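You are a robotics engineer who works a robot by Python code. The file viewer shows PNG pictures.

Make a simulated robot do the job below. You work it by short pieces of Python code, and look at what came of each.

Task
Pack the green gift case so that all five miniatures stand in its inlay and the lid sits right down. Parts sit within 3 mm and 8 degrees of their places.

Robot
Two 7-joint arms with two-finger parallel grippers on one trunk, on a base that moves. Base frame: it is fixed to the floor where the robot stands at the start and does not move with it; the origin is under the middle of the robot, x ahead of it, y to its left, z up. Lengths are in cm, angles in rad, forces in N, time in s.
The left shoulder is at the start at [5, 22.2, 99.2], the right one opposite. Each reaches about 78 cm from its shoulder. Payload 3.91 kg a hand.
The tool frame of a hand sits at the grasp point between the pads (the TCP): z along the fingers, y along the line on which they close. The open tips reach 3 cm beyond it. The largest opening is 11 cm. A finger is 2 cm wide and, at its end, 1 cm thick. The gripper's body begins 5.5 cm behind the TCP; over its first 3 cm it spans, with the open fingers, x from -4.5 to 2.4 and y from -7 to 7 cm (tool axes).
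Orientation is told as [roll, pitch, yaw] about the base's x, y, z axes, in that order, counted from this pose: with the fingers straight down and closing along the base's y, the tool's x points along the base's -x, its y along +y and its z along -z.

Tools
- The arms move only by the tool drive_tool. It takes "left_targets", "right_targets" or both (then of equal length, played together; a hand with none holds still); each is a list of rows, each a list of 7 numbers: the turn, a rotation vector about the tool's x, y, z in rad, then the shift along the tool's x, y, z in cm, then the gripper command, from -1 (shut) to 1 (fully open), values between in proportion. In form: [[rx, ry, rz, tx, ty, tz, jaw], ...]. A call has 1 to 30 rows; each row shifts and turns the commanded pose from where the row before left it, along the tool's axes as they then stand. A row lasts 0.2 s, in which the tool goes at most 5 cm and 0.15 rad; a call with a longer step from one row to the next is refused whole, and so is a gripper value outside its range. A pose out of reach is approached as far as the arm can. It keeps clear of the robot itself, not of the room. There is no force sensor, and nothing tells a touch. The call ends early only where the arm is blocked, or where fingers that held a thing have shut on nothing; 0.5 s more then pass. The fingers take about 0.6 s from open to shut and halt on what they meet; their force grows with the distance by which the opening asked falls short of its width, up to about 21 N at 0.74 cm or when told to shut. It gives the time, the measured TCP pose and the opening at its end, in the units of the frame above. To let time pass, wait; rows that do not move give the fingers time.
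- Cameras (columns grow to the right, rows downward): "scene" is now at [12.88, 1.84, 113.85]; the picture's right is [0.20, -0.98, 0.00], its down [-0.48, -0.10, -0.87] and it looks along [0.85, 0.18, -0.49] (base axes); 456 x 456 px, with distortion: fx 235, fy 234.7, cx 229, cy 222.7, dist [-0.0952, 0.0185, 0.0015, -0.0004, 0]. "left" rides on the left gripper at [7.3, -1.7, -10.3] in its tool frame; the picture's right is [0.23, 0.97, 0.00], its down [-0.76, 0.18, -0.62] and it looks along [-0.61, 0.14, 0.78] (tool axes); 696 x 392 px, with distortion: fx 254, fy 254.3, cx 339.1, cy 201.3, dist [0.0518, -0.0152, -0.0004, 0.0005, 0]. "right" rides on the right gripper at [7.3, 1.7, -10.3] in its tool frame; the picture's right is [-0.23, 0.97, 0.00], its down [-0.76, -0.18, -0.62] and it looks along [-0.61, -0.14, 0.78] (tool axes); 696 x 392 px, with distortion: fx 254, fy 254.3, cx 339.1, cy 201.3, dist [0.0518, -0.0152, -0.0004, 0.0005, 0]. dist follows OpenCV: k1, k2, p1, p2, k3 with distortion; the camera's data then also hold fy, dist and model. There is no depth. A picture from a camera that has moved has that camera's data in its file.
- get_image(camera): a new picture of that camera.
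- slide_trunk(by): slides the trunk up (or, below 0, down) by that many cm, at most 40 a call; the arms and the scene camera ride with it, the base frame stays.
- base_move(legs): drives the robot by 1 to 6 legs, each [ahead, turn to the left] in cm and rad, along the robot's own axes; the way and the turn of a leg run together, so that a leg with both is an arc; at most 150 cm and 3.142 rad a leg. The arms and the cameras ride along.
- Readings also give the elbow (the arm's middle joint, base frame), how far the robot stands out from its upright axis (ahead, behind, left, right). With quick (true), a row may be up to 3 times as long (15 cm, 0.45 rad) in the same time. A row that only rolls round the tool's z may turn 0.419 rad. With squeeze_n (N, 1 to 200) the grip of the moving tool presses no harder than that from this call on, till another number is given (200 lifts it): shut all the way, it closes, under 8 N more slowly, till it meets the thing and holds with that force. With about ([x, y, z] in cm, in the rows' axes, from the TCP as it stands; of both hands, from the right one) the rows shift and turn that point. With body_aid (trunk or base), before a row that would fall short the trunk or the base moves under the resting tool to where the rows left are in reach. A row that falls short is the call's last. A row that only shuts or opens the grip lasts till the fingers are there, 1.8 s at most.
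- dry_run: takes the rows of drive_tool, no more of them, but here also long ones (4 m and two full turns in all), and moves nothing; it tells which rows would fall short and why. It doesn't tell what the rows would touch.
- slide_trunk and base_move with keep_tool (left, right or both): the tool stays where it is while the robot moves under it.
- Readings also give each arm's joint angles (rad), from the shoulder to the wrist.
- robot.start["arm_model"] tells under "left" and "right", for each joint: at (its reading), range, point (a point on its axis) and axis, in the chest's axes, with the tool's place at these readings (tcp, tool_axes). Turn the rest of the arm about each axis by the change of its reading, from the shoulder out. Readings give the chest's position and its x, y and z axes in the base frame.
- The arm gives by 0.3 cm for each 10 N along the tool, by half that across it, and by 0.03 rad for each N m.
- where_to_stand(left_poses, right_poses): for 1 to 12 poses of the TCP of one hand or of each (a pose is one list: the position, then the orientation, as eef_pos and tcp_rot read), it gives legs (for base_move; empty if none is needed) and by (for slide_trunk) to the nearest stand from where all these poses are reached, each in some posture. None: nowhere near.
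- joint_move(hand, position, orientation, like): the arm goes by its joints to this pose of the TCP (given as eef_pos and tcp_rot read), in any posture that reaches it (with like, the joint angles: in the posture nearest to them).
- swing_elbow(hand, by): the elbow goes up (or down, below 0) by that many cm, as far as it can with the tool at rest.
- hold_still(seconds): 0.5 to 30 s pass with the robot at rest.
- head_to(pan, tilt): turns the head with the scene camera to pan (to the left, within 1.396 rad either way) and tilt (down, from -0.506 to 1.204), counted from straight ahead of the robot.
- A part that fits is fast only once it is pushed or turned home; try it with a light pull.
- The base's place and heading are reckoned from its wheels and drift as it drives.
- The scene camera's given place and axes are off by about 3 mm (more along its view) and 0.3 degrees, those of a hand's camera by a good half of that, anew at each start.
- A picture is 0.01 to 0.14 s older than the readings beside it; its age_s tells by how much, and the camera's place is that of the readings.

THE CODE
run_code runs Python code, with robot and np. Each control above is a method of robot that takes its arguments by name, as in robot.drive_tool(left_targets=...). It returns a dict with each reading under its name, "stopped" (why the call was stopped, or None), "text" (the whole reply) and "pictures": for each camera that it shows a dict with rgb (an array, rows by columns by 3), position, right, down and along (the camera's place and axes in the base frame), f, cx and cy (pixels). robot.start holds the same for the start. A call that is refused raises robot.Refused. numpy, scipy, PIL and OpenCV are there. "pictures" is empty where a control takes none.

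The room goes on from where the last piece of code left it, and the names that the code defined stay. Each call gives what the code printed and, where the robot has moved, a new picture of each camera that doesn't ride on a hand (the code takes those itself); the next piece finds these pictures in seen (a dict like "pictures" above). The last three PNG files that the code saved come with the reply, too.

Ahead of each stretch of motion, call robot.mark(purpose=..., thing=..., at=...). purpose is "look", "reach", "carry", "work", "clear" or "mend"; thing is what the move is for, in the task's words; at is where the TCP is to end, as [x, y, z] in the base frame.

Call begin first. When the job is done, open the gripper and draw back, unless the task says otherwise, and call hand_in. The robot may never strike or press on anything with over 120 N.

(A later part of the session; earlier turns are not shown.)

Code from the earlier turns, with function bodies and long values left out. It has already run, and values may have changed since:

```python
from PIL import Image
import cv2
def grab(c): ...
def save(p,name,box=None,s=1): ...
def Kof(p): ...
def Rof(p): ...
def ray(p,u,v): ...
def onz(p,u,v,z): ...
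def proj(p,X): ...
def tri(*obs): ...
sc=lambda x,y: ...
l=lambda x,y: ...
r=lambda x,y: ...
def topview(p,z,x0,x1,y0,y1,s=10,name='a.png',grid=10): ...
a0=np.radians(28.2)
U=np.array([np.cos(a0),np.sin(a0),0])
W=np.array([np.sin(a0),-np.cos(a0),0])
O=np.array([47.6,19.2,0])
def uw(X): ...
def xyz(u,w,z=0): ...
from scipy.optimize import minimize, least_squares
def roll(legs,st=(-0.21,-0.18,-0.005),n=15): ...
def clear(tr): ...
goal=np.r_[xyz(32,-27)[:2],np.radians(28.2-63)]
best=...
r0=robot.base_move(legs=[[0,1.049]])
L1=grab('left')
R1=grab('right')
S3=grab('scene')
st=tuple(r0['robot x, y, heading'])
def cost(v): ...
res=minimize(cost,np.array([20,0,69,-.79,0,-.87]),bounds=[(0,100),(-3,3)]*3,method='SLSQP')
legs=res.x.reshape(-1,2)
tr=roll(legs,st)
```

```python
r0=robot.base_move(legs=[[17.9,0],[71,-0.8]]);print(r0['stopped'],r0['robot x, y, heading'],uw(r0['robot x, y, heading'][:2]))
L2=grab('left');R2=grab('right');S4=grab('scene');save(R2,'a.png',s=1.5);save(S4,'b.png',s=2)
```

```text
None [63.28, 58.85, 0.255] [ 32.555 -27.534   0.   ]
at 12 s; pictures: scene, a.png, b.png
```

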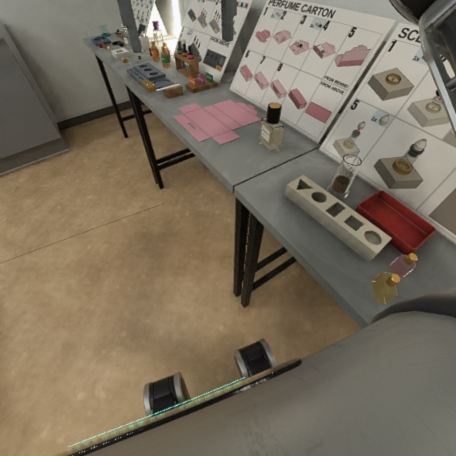

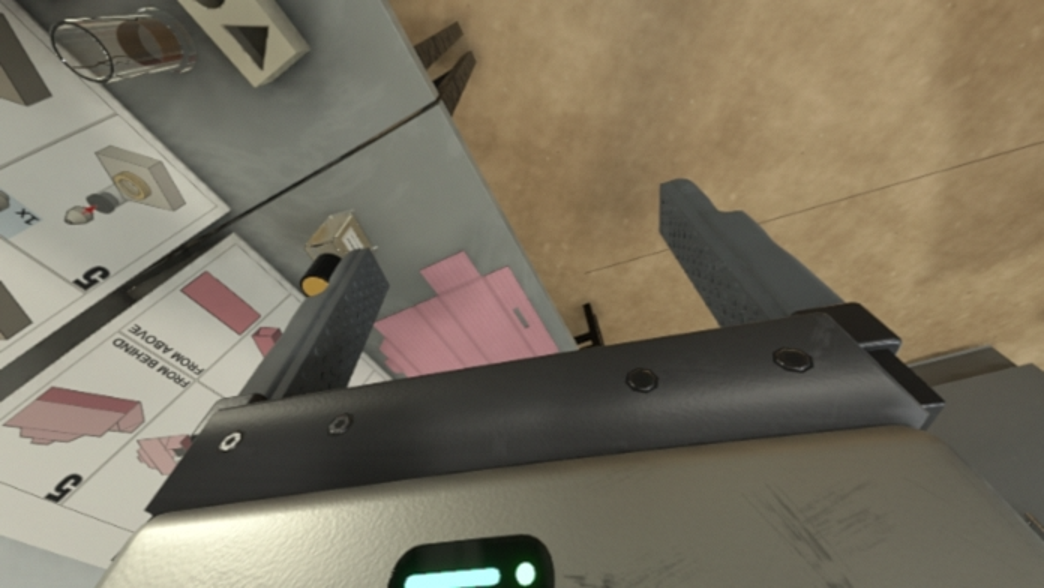

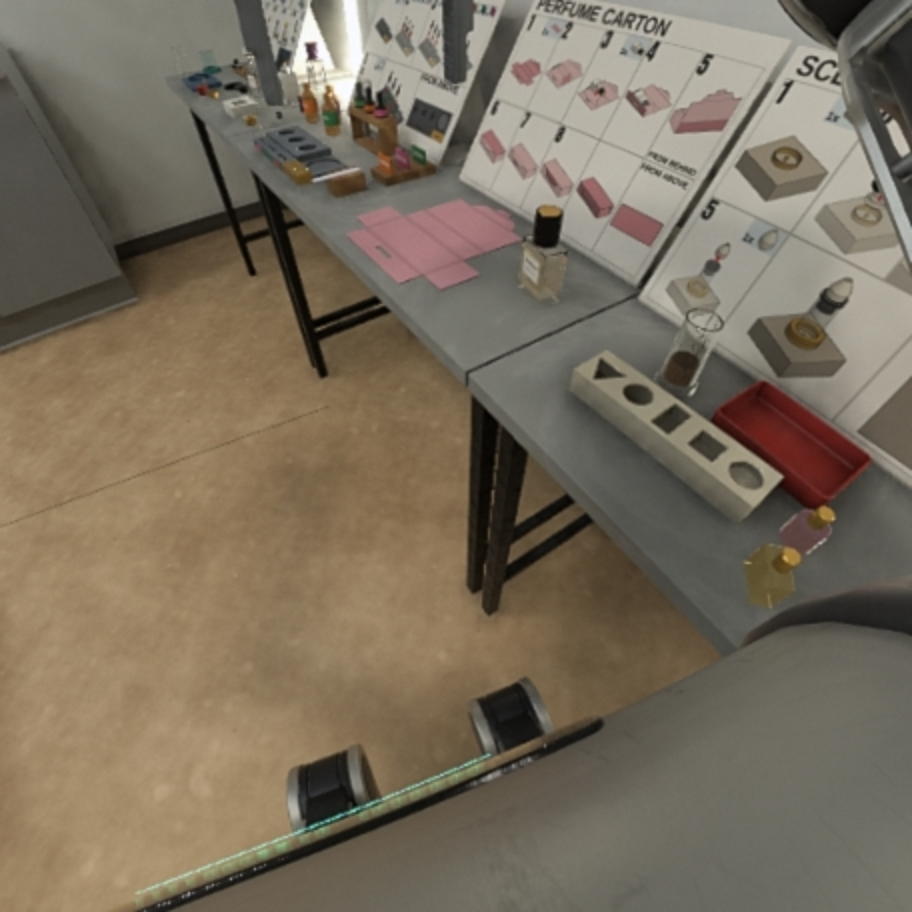

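```python
r0=robot.base_move(legs=[[0,-0.865]]);print(r0['text'],uw(r0['robot x, y, heading'][:2]))
L3=grab('left');R3=grab('right');S5=grab('scene');save(R3,'a.png',s=1.5);save(S5,'b.png',s=2.5);save(L3,'c.png',s=1.5)
```

```text
t: 14.6
left_eef_pos: [119.69, 63.93, 103.3]
left_tcp_rot: [0.001, -0.001, -0.612]
left_gripper_width: 11.0
left_joint angles: [-0.457, 2.3, 0.649, 1.429, 2.203, -1.707, 0.302]
left_elbow: [101.24, 85.55, 116.98]
right_eef_pos: [95.93, 23.59, 105.7]
right_tcp_rot: [0.001, 0.001, -0.612]
right_gripper_width: 11.0
right_joint angles: [2.012, 0.333, -1.391, 1.196, -1.272, 2.011, -2.173]
right_elbow: [71.22, 16.07, 111.78]
trunk travel left (down, up): [-23.4, 24.8]
robot x, y, heading: [63.36, 58.25, -0.612]
stands out: [51.8, 29.3, 50.7, 36.9]
chest position: [63.24, 58.63, 99.23]
chest axes: [[0.8181, -0.5751, 0.0001], [0.5751, 0.8181, -0.0002], [0.0001, 0.0002, 1.0]]
head pan, tilt: [-0.349, 0.899] [ 32.342 -26.967   0.   ]
at 15 s; pictures: scene, a.png, b.png, c.png
```

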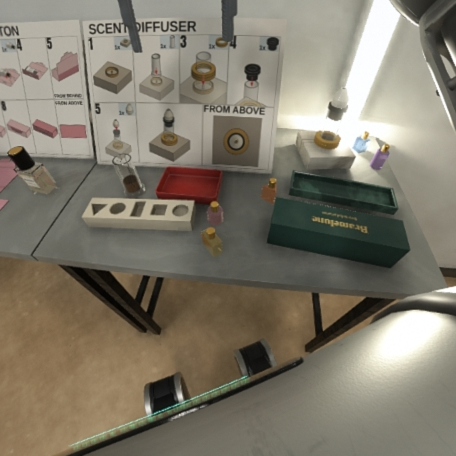

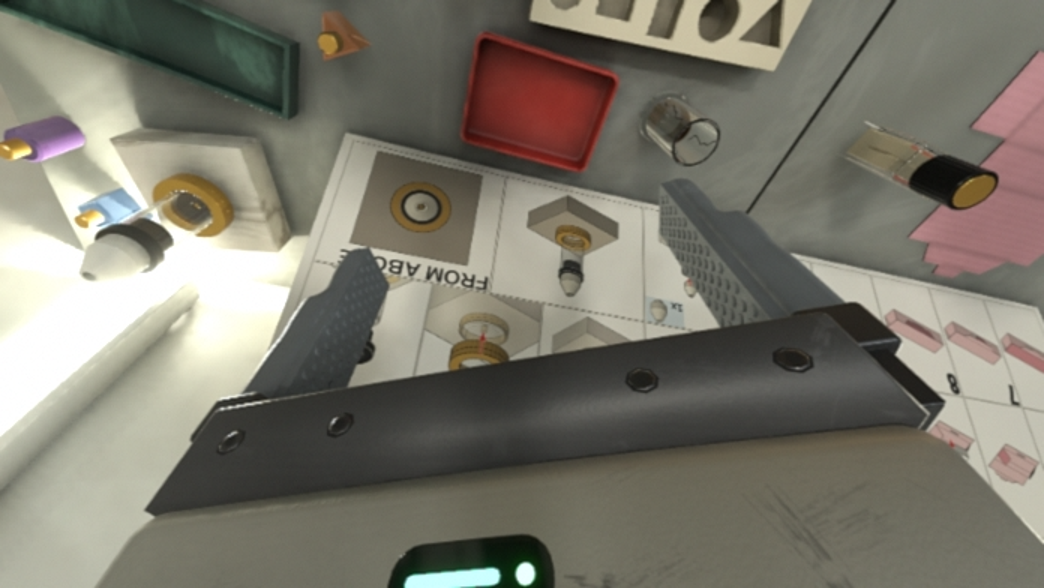

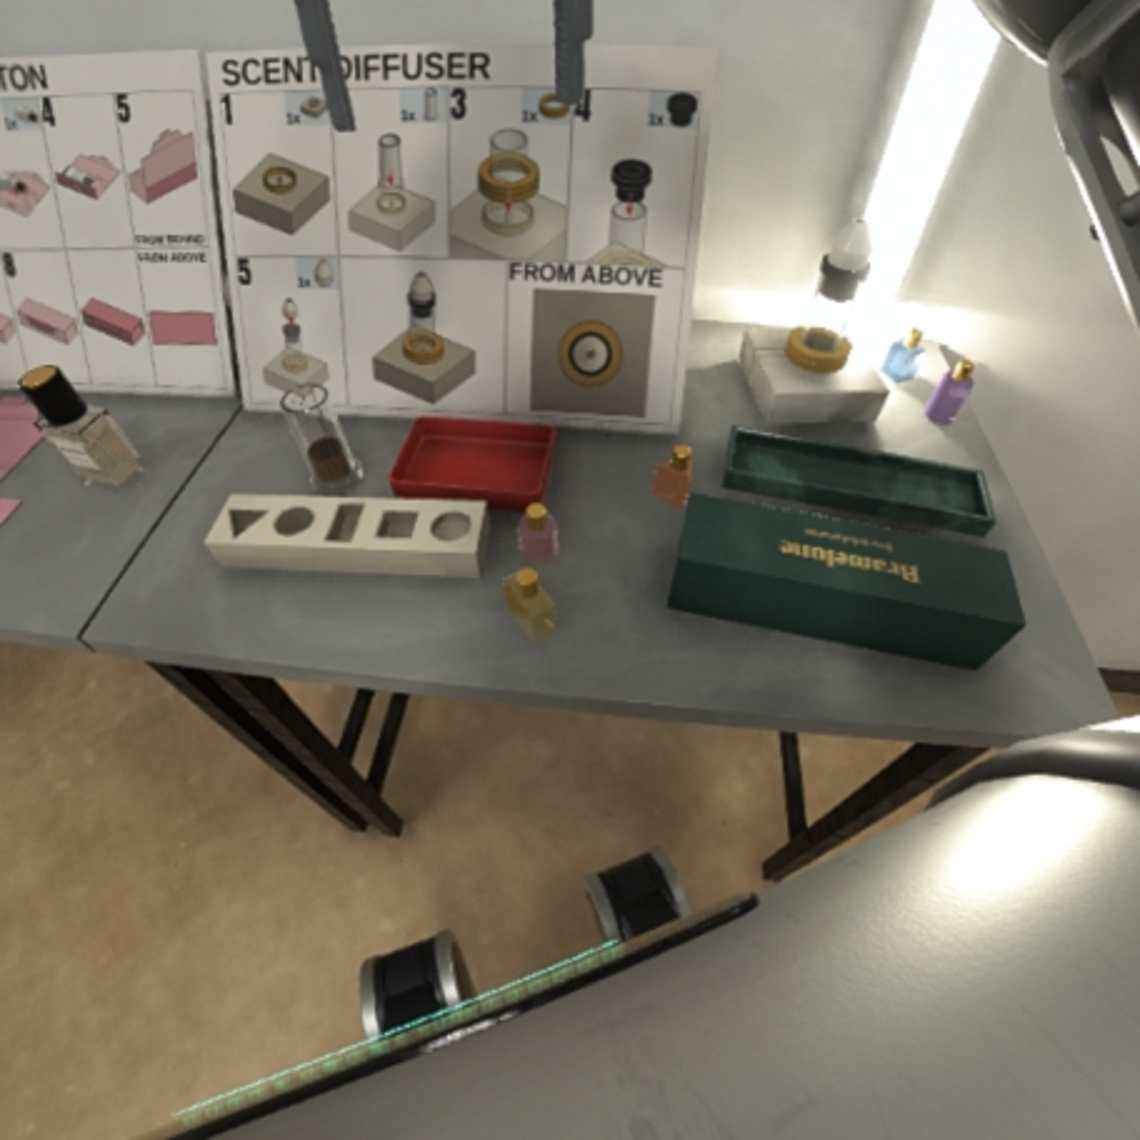

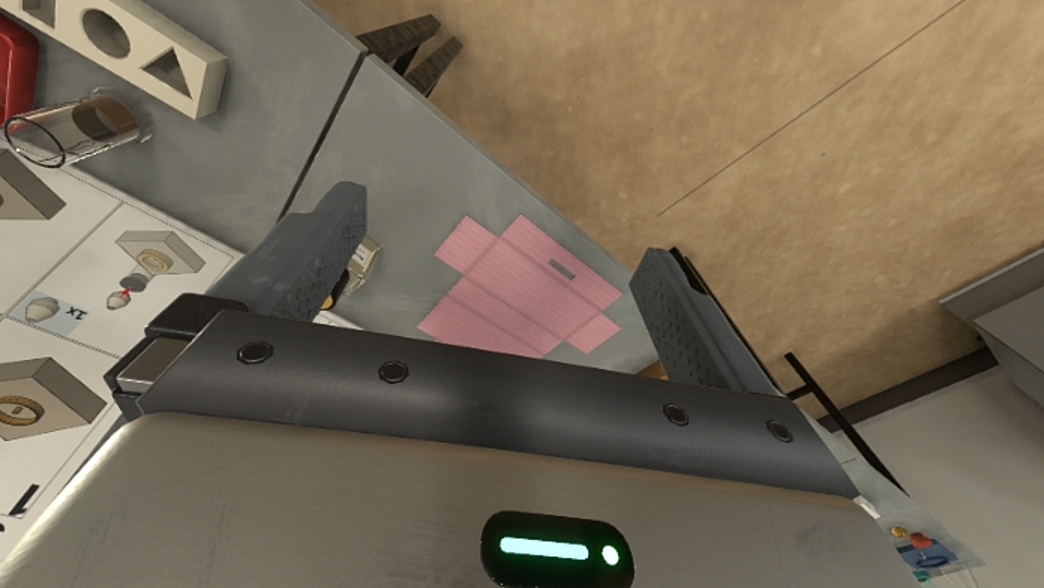

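```python
def avg(c,n=6):
    ps=[grab(c) for i in range(n)];p=dict(ps[-1]);p['rgb']=np.mean([q['rgb'] for q in ps],0).round().astype('u1');return p
import time
t0=time.time();S5=avg('scene');R3=avg('right');L3=avg('left');print(time.time()-t0, robot.get_image(camera='scene').keys())
def zoom(p,box,s,name,gam=1,polys=(),ticks=True):
    x0,y0,x1,y1=box
    M=np.array([[s,0,-x0*s],[0,s,-y0*s]],float)
    im=cv2.warpAffine(p['rgb'],M,(int((x1-x0)*s),int((y1-y0)*s)),flags=cv2.INTER_CUBIC)
    if gam!=1: im=(255*(im/255.)**gam).astype('u1')
    for pl in polys:
        q=(proj(p,pl)-[x0,y0])*s
        if len(q)==1: cv2.circle(im,tuple((q[0]*16).astype(int)),48,(255,0,0),1,cv2.LINE_AA,4)
        else: cv2.polylines(im,[(q*16).astype('i4')],False,(255,0,0),1,cv2.LINE_AA,4)
    if name: Image.fromarray(im).save(name)
    return im
zoom(S5,(70,180,240,265),8,'a.png');zoom(S5,(250,120,420,275),7,'b.png',.7);zoom(R3,(0,0,280,170),5,'c.png',.7)
```

```text
6.172600030899048 dict_keys(['stopped', 'text', 'taken', 'pictures'])
at 15 s; pictures: a.png, b.png, c.png
```

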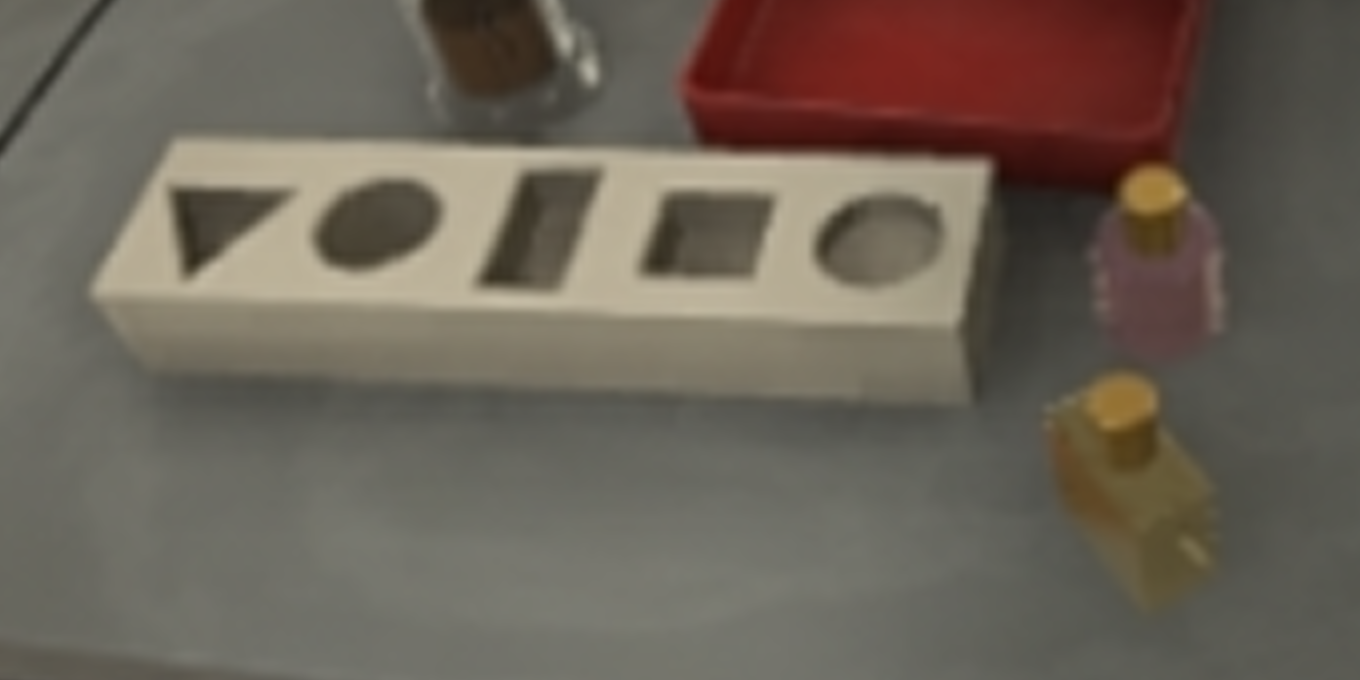

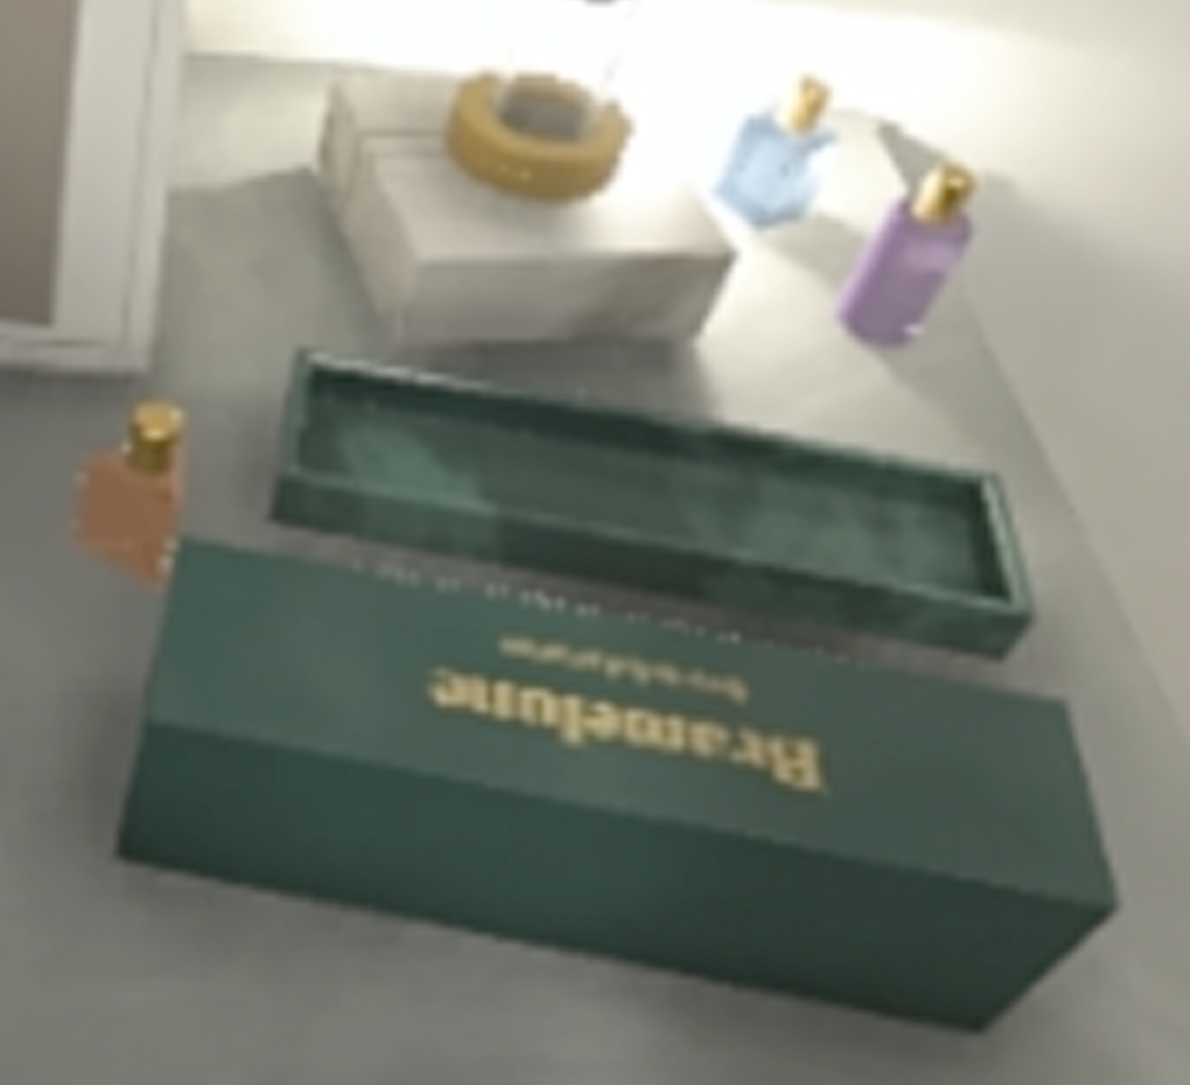

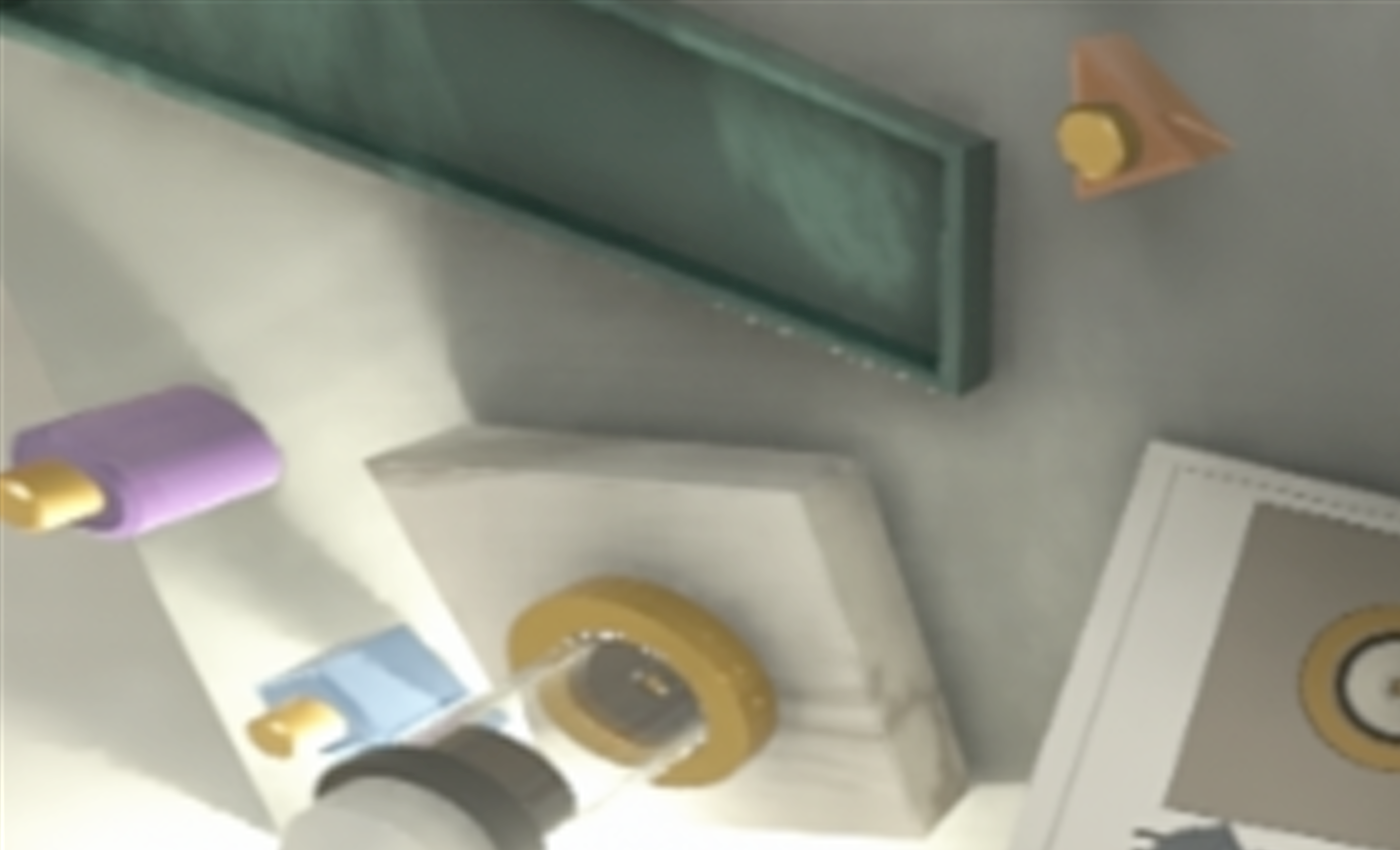

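```python
zoom(R3,(340,0,560,120),6,'a.png');zoom(L3,(0,0,260,120),5,'b.png')
def zp(p,box,s): return lambda x,y:(p,box[0]+x/s,box[1]+y/s)
sa=zp(S5,(70,180),8);sb=zp(S5,(250,120),7);rc=zp(R3,(0,0),5)
def T(n,*o):
    X,e=tri(*o);print(n,X,uw(X),e);return X
T('tray far-left top',sb(303,347),rc(958,397));T('tray near-left top',sb(283,470),rc(966,140));T('tray near-left bot',sb(271,518),rc(997,141))
T('orange cap',sb(158,419),rc(1088,146));T('purple cap',sb(953,180),rc(15,500));T('blue cap',sb(813,90),rc(270,735));T('sign',sb(150,372),rc(1152,438));T('ped',sb(735,252),rc(365,463))
T('diffuser tip',(S5,858/2.5,222/2.5),(R3,88/1.5,274/1.5))
```

```text
tray far-left top [82.38  9.38 78.64] [26.011 25.09  78.64 ] [0.07, 0.07]
tray near-left top [80.41 15.19 78.94] [27.021 19.038 78.94 ] [0.04, 0.04]
tray near-left bot [80.42 14.94 76.86] [26.911 19.263 76.86 ] [0.09, 0.09]
orange cap [83.22 17.92 81.39] [30.787 17.96  81.39 ] [0.16, 0.16]
purple cap [67.42 -6.24 82.64] [ 5.446 31.786 82.64 ] [0.16, 0.16]
blue cap [ 72.61 -10.61  81.84] [ 7.955 38.09  81.84 ] [0.17, 0.17]
sign [86.45 11.14 76.88] [30.43  25.462 76.88 ] [0.12, 0.12]
ped [72.38 -1.43 80.39] [12.09  29.891 80.39 ] [0.18, 0.18]
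diffuser tip [79.73 -2.15 92.94] [18.227 33.999 92.94 ] [0.22, 0.22]
at 15 s; pictures: a.png, b.png
```

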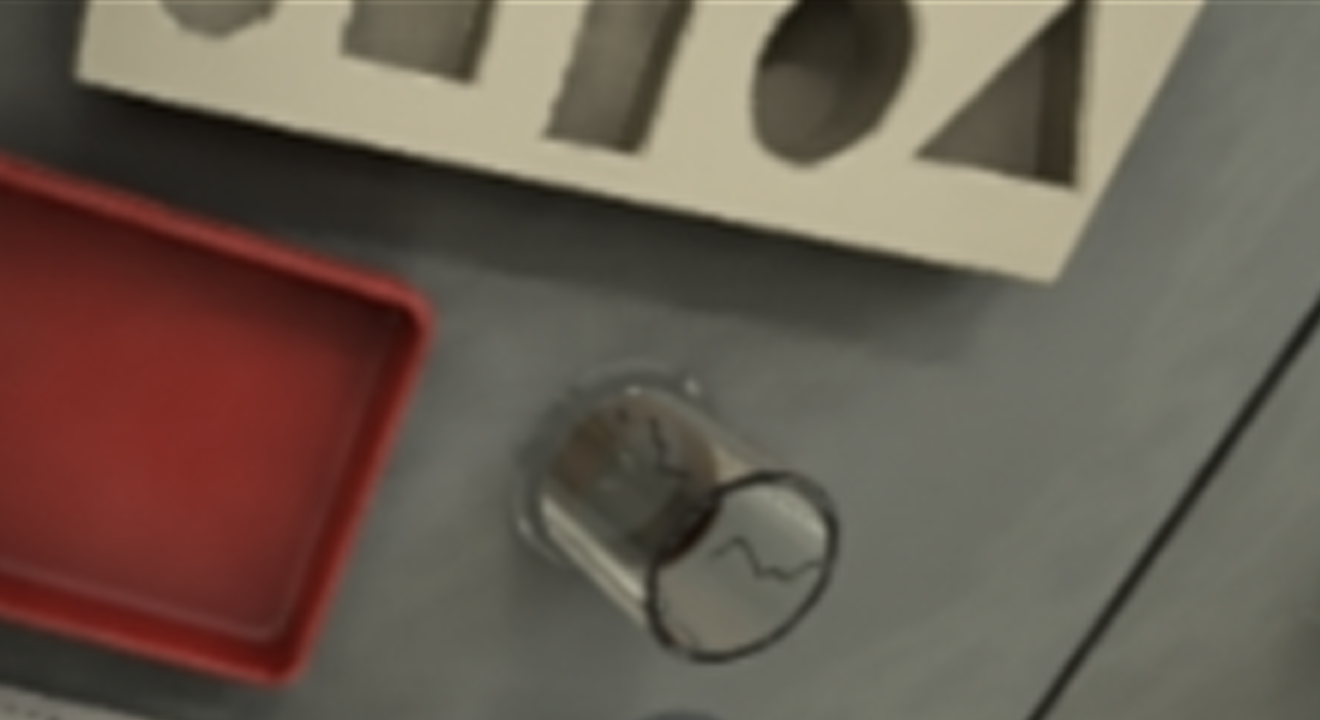

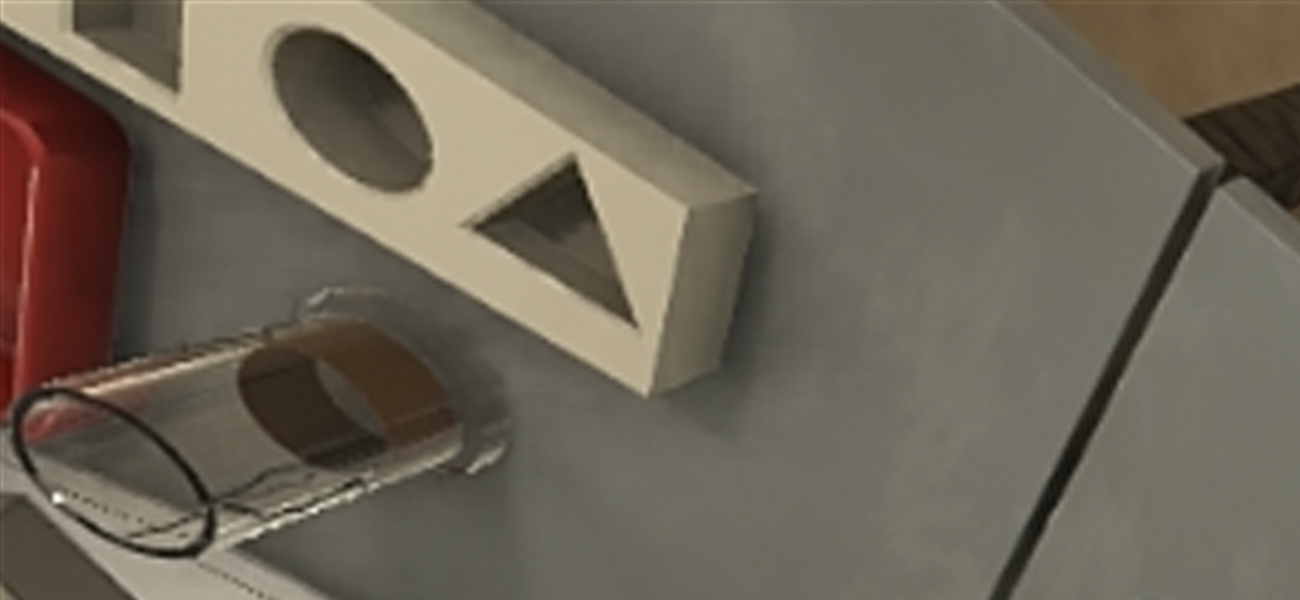

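```python
ra=zp(R3,(340,0),6);lb=zp(L3,(0,0),5)
T('inl FL top',sa(175,138),ra(1055,283),lb(648,399))
T('inl FL top RL',ra(1055,283),lb(648,399))
T('inl NL top',sa(88,295),lb(688,208));T('inl NL bot',sa(145,372),lb(757,192))
T('inl FR top',sa(993,158),ra(73,78))
T('tri L',sa(165,186),ra(1078,191),lb(639,330));T('tri R',sa(302,189),ra(912,156),lb(465,226))
T('rect FL',sa(522,169),ra(642,156),lb(178,97))
T('glass top',(S5,305/2.5,399/2.5),ra(742,567),lb(113,472))
T('table corner',(S5,80/2.5,637/2.5),lb(1205,172))
for n,q,z in [('inl',[sa(175,138),sa(88,295),sa(958,325),sa(993,158)],80.0),('tray',[sb(303,347),sb(283,470),sb(1033,614),sb(1000,475)],78.7),('lid',[sb(180,537),sb(147,722),sb(1118,907),sb(1068,701)],82.7),('lidb',[sb(115,857),sb(983,1034)],76.6),('caps',[sa(1153,189),sa(1122,400)],81)]:
    Q=np.array([onz(*a,z) for a in q]);print(n,[uw(a)[:2] for a in Q],np.linalg.norm(Q-np.roll(Q,1,0),axis=1))
```

```text
inl FL top [110.9   39.63  78.95] [65.441 11.907 78.95 ] [0.05, 0.1, 0.14]
inl FL top RL [110.91  39.63  79.01] [65.45  11.912 79.01 ] [0.12, 0.12]
inl NL top [108.35  43.78  78.84] [65.154  7.045 78.84 ] [0.09, 0.09]
inl NL bot [108.33  43.76  75.99] [65.127  7.053 75.99 ] [0.12, 0.12]
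inl FR top [93.41 28.94 79.27] [44.975 13.064 79.27 ] [0.11, 0.11]
tri L [109.72  40.69  78.89] [64.902 10.416 78.89 ] [0.07, 0.09, 0.13]
tri R [106.74  38.83  78.88] [61.396 10.647 78.88 ] [0.04, 0.11, 0.13]
rect FL [102.76  35.36  78.92] [56.249 11.824 78.92 ] [0.05, 0.14, 0.15]
glass top [108.2   32.04  84.25] [59.475 17.321 84.25 ] [0.07, 0.06, 0.11]
table corner [111.91  53.98  75.65] [73.112 -0.262 75.65 ] [0.05, 0.05]
inl [array([64.395, 10.905]), array([64.025,  6.085]), array([44.562,  7.484]), array([44.855, 12.347])] [19.594  4.834 19.514  4.871]
tray [array([26.093, 24.966]), array([27.003, 19.282]), array([ 6.252, 16.38 ]), array([ 5.302, 22.117])] [20.986  5.757 20.953  5.815]
lid [array([30.614, 12.123]), array([31.375,  6.35 ]), array([10.809,  3.84 ]), array([9.951, 9.547])] [20.822  5.823 20.718  5.771]
lidb [array([31.317,  6.914]), array([10.332,  4.151])] [21.166 21.166]
caps [array([40.911, 10.894]), array([40.626,  5.224])] [5.678 5.678]
at 15 s; pictures: none, as the robot has not moved
```

```python
from scipy.spatial.transform import Rotation as Rot
R0=np.diag([-1.,1,-1])
def RM(rpy): return Rot.from_euler('xyz',rpy).as_matrix()@R0
def RPY(R): return Rot.from_matrix(R@R0).as_euler('xyz')
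state=r0
def cur(): return np.array(state['right_eef_pos'],float),np.array(state['right_tcp_rot'],float)
def rows_from(poses,jaws):
    rows=[]
    for (p0,e0),(p1,e1),j in zip(poses[:-1],poses[1:],jaws):
        A=RM(e0);B=RM(e1)
        rows.append([*Rot.from_matrix(A.T@B).as_rotvec(),*(A.T@(np.array(p1)-p0)),float(j)])
    return [[float(x) for x in r] for r in rows]
def dry(wps,start=None):
    p,e=start or cur();poses=[(p,e)]
    for q,f in wps:
        f=np.array(f,float);n=max(1,int(np.ceil(np.abs(f-e).max()/1.0)))
        for i in range(1,n+1): poses.append((p+(q-p)*i/n,e+(f-e)*i/n))
        p,e=np.array(q),f
    r=robot.dry_run(right_targets=rows_from(poses,[1]*(len(poses)-1)));print(r['text']);return r
Y=lambda d:np.array([0,0,a0+np.radians(d)])   # yaw from the table's long axis
print(np.degrees(cur()[1][2]-a0))
r=dry([(xyz(58,10,90),Y(-176.8)),(xyz(55.1,10,81),Y(-176.8)),(xyz(55.1,10,90),Y(-176.8)),(xyz(16,21,90),Y(-188)),(xyz(16,21,81),Y(-188)),(xyz(16,21,92),Y(-188)),(xyz(8,38,95),Y(-115)),(xyz(8,38,82),Y(-115)),(xyz(8,38,92),Y(-115)),(xyz(20.5,8,92),Y(-188)),(xyz(20.5,8,82),Y(-188))])
print(r.keys())
```

```text
-63.26501706200638
every row is in reach
dict_keys(['stopped', 'text', 'every row is in reach', 'pictures'])
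at 15 s; pictures: scene
```

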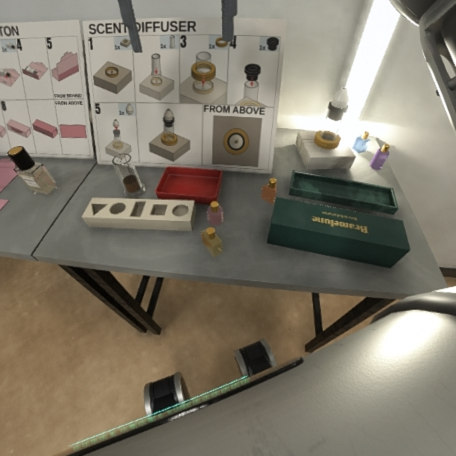

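```python
jaw_now=1.0
J=lambda w:float(np.clip(w/5.5-1,-1,1))
def plan(wps,jaw=None,v=3.5,w=0.145,blend=4.0,start=None,jaw_span=(0,1),nmin=2):
    p,e=start or cur()
    pts=[np.r_[p,e]]
    for q,f in wps:
        f=np.array(f,float); f[2]=pts[-1][5]+(f[2]-pts[-1][5]+np.pi)%(2*np.pi)-np.pi
        pts.append(np.r_[q,f])
    pts=np.array(pts);dense=[pts[0]]
    for i in range(1,len(pts)):
        if i<len(pts)-1:
            a,b,c=pts[i-1],pts[i],pts[i+1];la=np.linalg.norm((b-a)[:3])+1e-9;lc=np.linalg.norm((c-b)[:3])+1e-9
            A=b+(a-b)*min(blend/la,.5);C=b+(c-b)*min(blend/lc,.5)
            dense+=list(np.linspace(dense[-1],A,40)[1:])
            dense+=[(1-t)**2*A+2*t*(1-t)*b+t*t*C for t in np.linspace(0,1,30)[1:]]
        else: dense+=list(np.linspace(dense[-1],pts[i],40)[1:])
    dense=np.array(dense);d=np.diff(dense,axis=0)
    s=np.r_[0,np.cumsum(np.maximum(np.linalg.norm(d[:,:3],axis=1)/v,np.linalg.norm(d[:,3:],axis=1)/w)+1e-9)]
    n=nmin
    while True:
        k=np.minimum(1,np.minimum((np.arange(n)+1)/2.2,(n-np.arange(n))/2.8))
        if k.sum()>=s[-1]: break
        n+=1
    ss=np.r_[0,np.cumsum(k)]/k.sum()*s[-1]
    Q=np.stack([np.interp(ss,s,dense[:,i]) for i in range(6)],1)
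    j1=jaw_now if jaw is None else jaw
    fr=np.clip(((np.arange(n)+1)/n-jaw_span[0])/(jaw_span[1]-jaw_span[0]),0,1)
    return rows_from([(q[:3],q[3:]) for q in Q],jaw_now+(j1-jaw_now)*fr),j1,Q
def report(r,tgt=None):
    p,e=cur()
    print('t',r.get('t'),'stopped',r['stopped'],'uw',uw(p),'rot',e,'yaw',round((np.degrees(e[2]-a0)+300)%360-300,2),'w',r['right_gripper_width'],'q',r['right_joint angles'],'elbow',uw(r['right_elbow']).round(1),'chest',r['chest position'])
    if tgt is not None: print('   err',(uw(p)-uw(tgt[:3])).round(2),((e-tgt[3:]+np.pi)%(2*np.pi)-np.pi).round(4))
def go(wps,jaw=None,kw={},**k):
    global state,jaw_now,last_tgt
    rows,j1,Q=plan(wps,jaw,**k)
    assert len(rows)<=30,len(rows)
    d=robot.dry_run(right_targets=rows)
    if 'every row is in reach' not in d['text']: print('NOT MOVED',d['text']);return None
    state=robot.drive_tool(right_targets=rows,**kw);jaw_now=j1;last_tgt=Q[-1]
    print(len(rows),'rows',end=' ');report(state,Q[-1]);return state
def grip(j,n=1,**kw):
    global state,jaw_now
    state=robot.drive_tool(right_targets=[[0,0,0,0,0,0,float(j)]]*n,**kw);jaw_now=j;report(state)
V={}
def shot(name,n=3,scene=True):
    p=avg('right',n);p['tcp']=cur();p['width']=state['right_gripper_width'];V[name]=p
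    if scene:
        q=avg('scene',n);q['tcp']=cur();V['s_'+name]=q
    return p
R3['tcp']=cur();R3['width']=11;V['start']=R3;V['s_start']=S5
robot.mark(purpose='reach',thing='inlay',at=list(xyz(55.1,10.1,81)))
go([(xyz(59.5,9.8,90),Y(-176.7))],jaw=J(7.5))
save(shot('inl_h1'),'a.png',s=2)
```

```text
16 rows t 18.3 stopped None uw [59.563  9.834 89.75 ] rot [-0.002 -0.001 -2.592] yaw -176.71 w 7.41 q [1.997, -0.079, -1.866, 1.161, -1.047, 1.466, -0.014] elbow [ 30.5   9.4 111. ] chest [63.24, 58.61, 99.28]
   err [ 0.06  0.03 -0.25] [-0.002 -0.001 -0.   ]
at 18 s; pictures: scene, a.png
```

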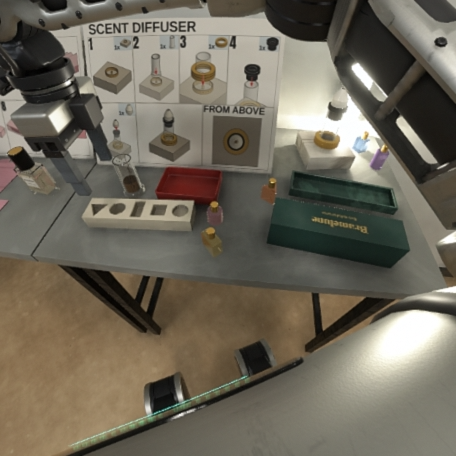

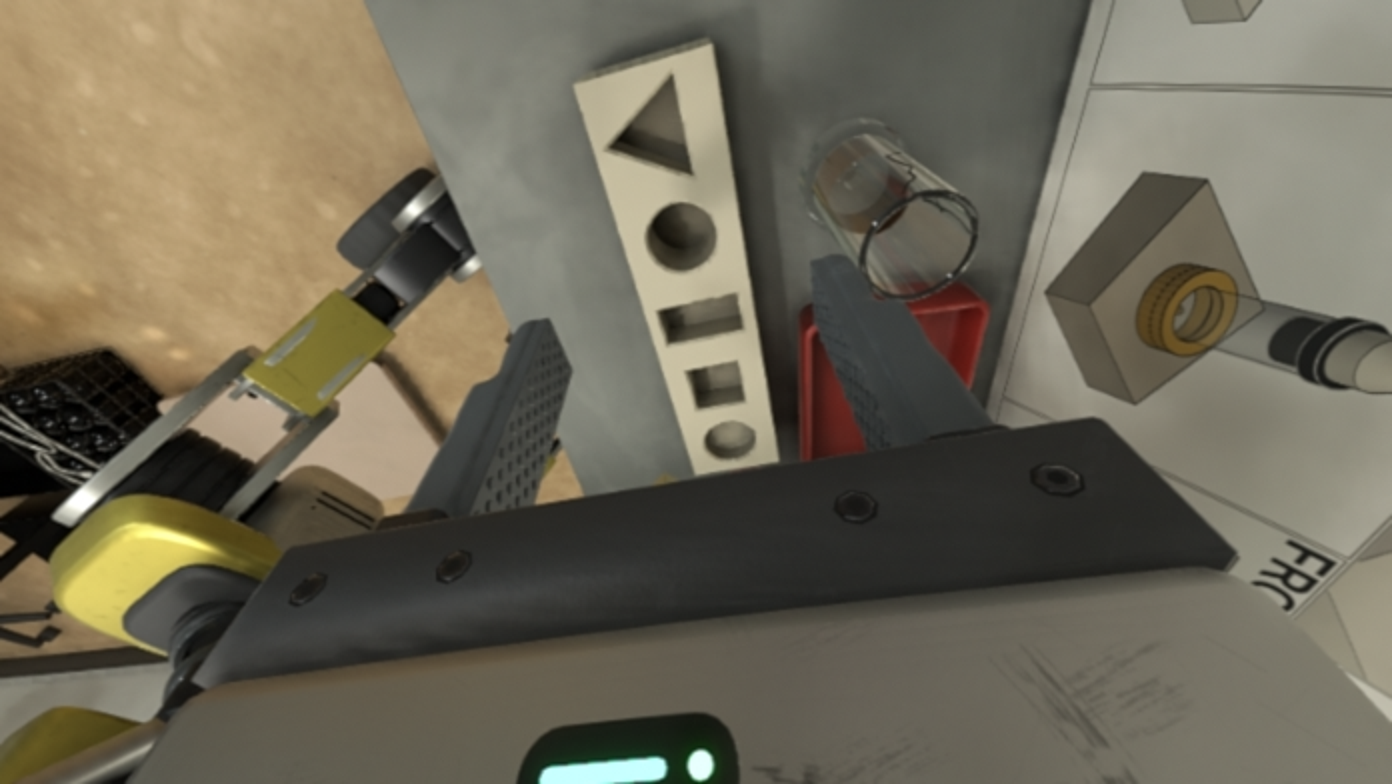

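```python
def fproj(p,X):
    Xc=(np.atleast_2d(X)-p['position'])@Rof(p); a=Xc[:,0]/Xc[:,2]; b=Xc[:,1]/Xc[:,2]
    k1,k2,p1,p2,k3=p['dist']; r2=a*a+b*b; f=1+k1*r2+k2*r2*r2
    u=(a*f+2*p1*a*b+p2*(r2+2*a*a))*p['f']+p['cx']; v=(b*f+p1*(r2+2*b*b)+2*p2*a*b)*p['fy']+p['cy']
    u[(Xc[:,2]<=0)|(r2>3)]=-1000
    return np.stack([u,v],1)
def top(p,z,u0,u1,w0,w1,s=40,name='a.png',grid=1,gam=1,polys=()):
    # picture: u decreasing to the right, w up
    us=u1-np.arange(int((u1-u0)*s))/s; ws=w1-np.arange(int((w1-w0)*s))/s
    Wg,Ug=np.meshgrid(ws,us,indexing='ij')
    X=O+Ug.reshape(-1,1)*U+Wg.reshape(-1,1)*W+[0,0,z]
    q=fproj(p,X).astype('f4')
    im=cv2.remap(p['rgb'],q[:,0].reshape(Ug.shape),q[:,1].reshape(Ug.shape),cv2.INTER_CUBIC)
    im=(255*(im/255.)**gam).astype('u1')
    if grid:
        ov=im.copy()
        for u in np.arange(np.ceil(u0),u1,grid):
            j=int(round((u1-u)*s)); cv2.line(ov,(j,0),(j,im.shape[0]),(0,255,255),1)
        for w in np.arange(np.ceil(w0),w1,grid):
            i=int(round((w1-w)*s)); cv2.line(ov,(0,i),(im.shape[1],i),(0,255,255),1)
        im=cv2.addWeighted(im,.8,ov,.2,0)
        for u in np.arange(np.ceil(u0),u1,grid): cv2.putText(im,'%g'%u,(int((u1-u)*s)+2,12),0,.42,(255,0,0),1)
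        for w in np.arange(np.ceil(w0),w1,grid): cv2.putText(im,'%g'%w,(2,int((w1-w)*s)-2),0,.42,(255,0,0),1)
    for pl in polys:
        pl=np.array(pl);o=p['position'];Pz=o+(pl-o)*((z-o[2])/(pl[:,2]-o[2]))[:,None]
        q=np.stack([(u1-(Pz-O)@U)*s,(w1-(Pz-O)@W)*s],1)
        cv2.polylines(im,[(q*16).astype('i4')],False,(255,0,0),1,cv2.LINE_AA,4)
    if name: Image.fromarray(im).save(name)
    return im
top(V['inl_h1'],79,43,67,5,15,55,'a.png');
top(V['s_inl_h1'],79,43,67,5,15,55,'b.png');
for k in ['start','inl_h1']:
    p=V[k];t,e=p['tcp'];R=RM(e);print(R.T@(p['position']-t));print(R.T@Rof(p))
print(V['s_inl_h1']['position'],S5['position'],V['s_inl_h1']['along'],S5['along'])
```

```text
[  7.177   1.761 -10.281]
[[-0.227 -0.761 -0.608]
 [ 0.974 -0.177 -0.142]
 [ 0.    -0.624  0.781]]
[  7.224   1.819 -10.381]
[[-0.228 -0.76  -0.608]
 [ 0.974 -0.179 -0.142]
 [-0.001 -0.625  0.781]]
[ 70.83  50.15 110.63] [ 70.84  50.18 110.58] [ 0.356 -0.51  -0.783] [ 0.356 -0.51  -0.783]
at 18 s; pictures: a.png, b.png
```

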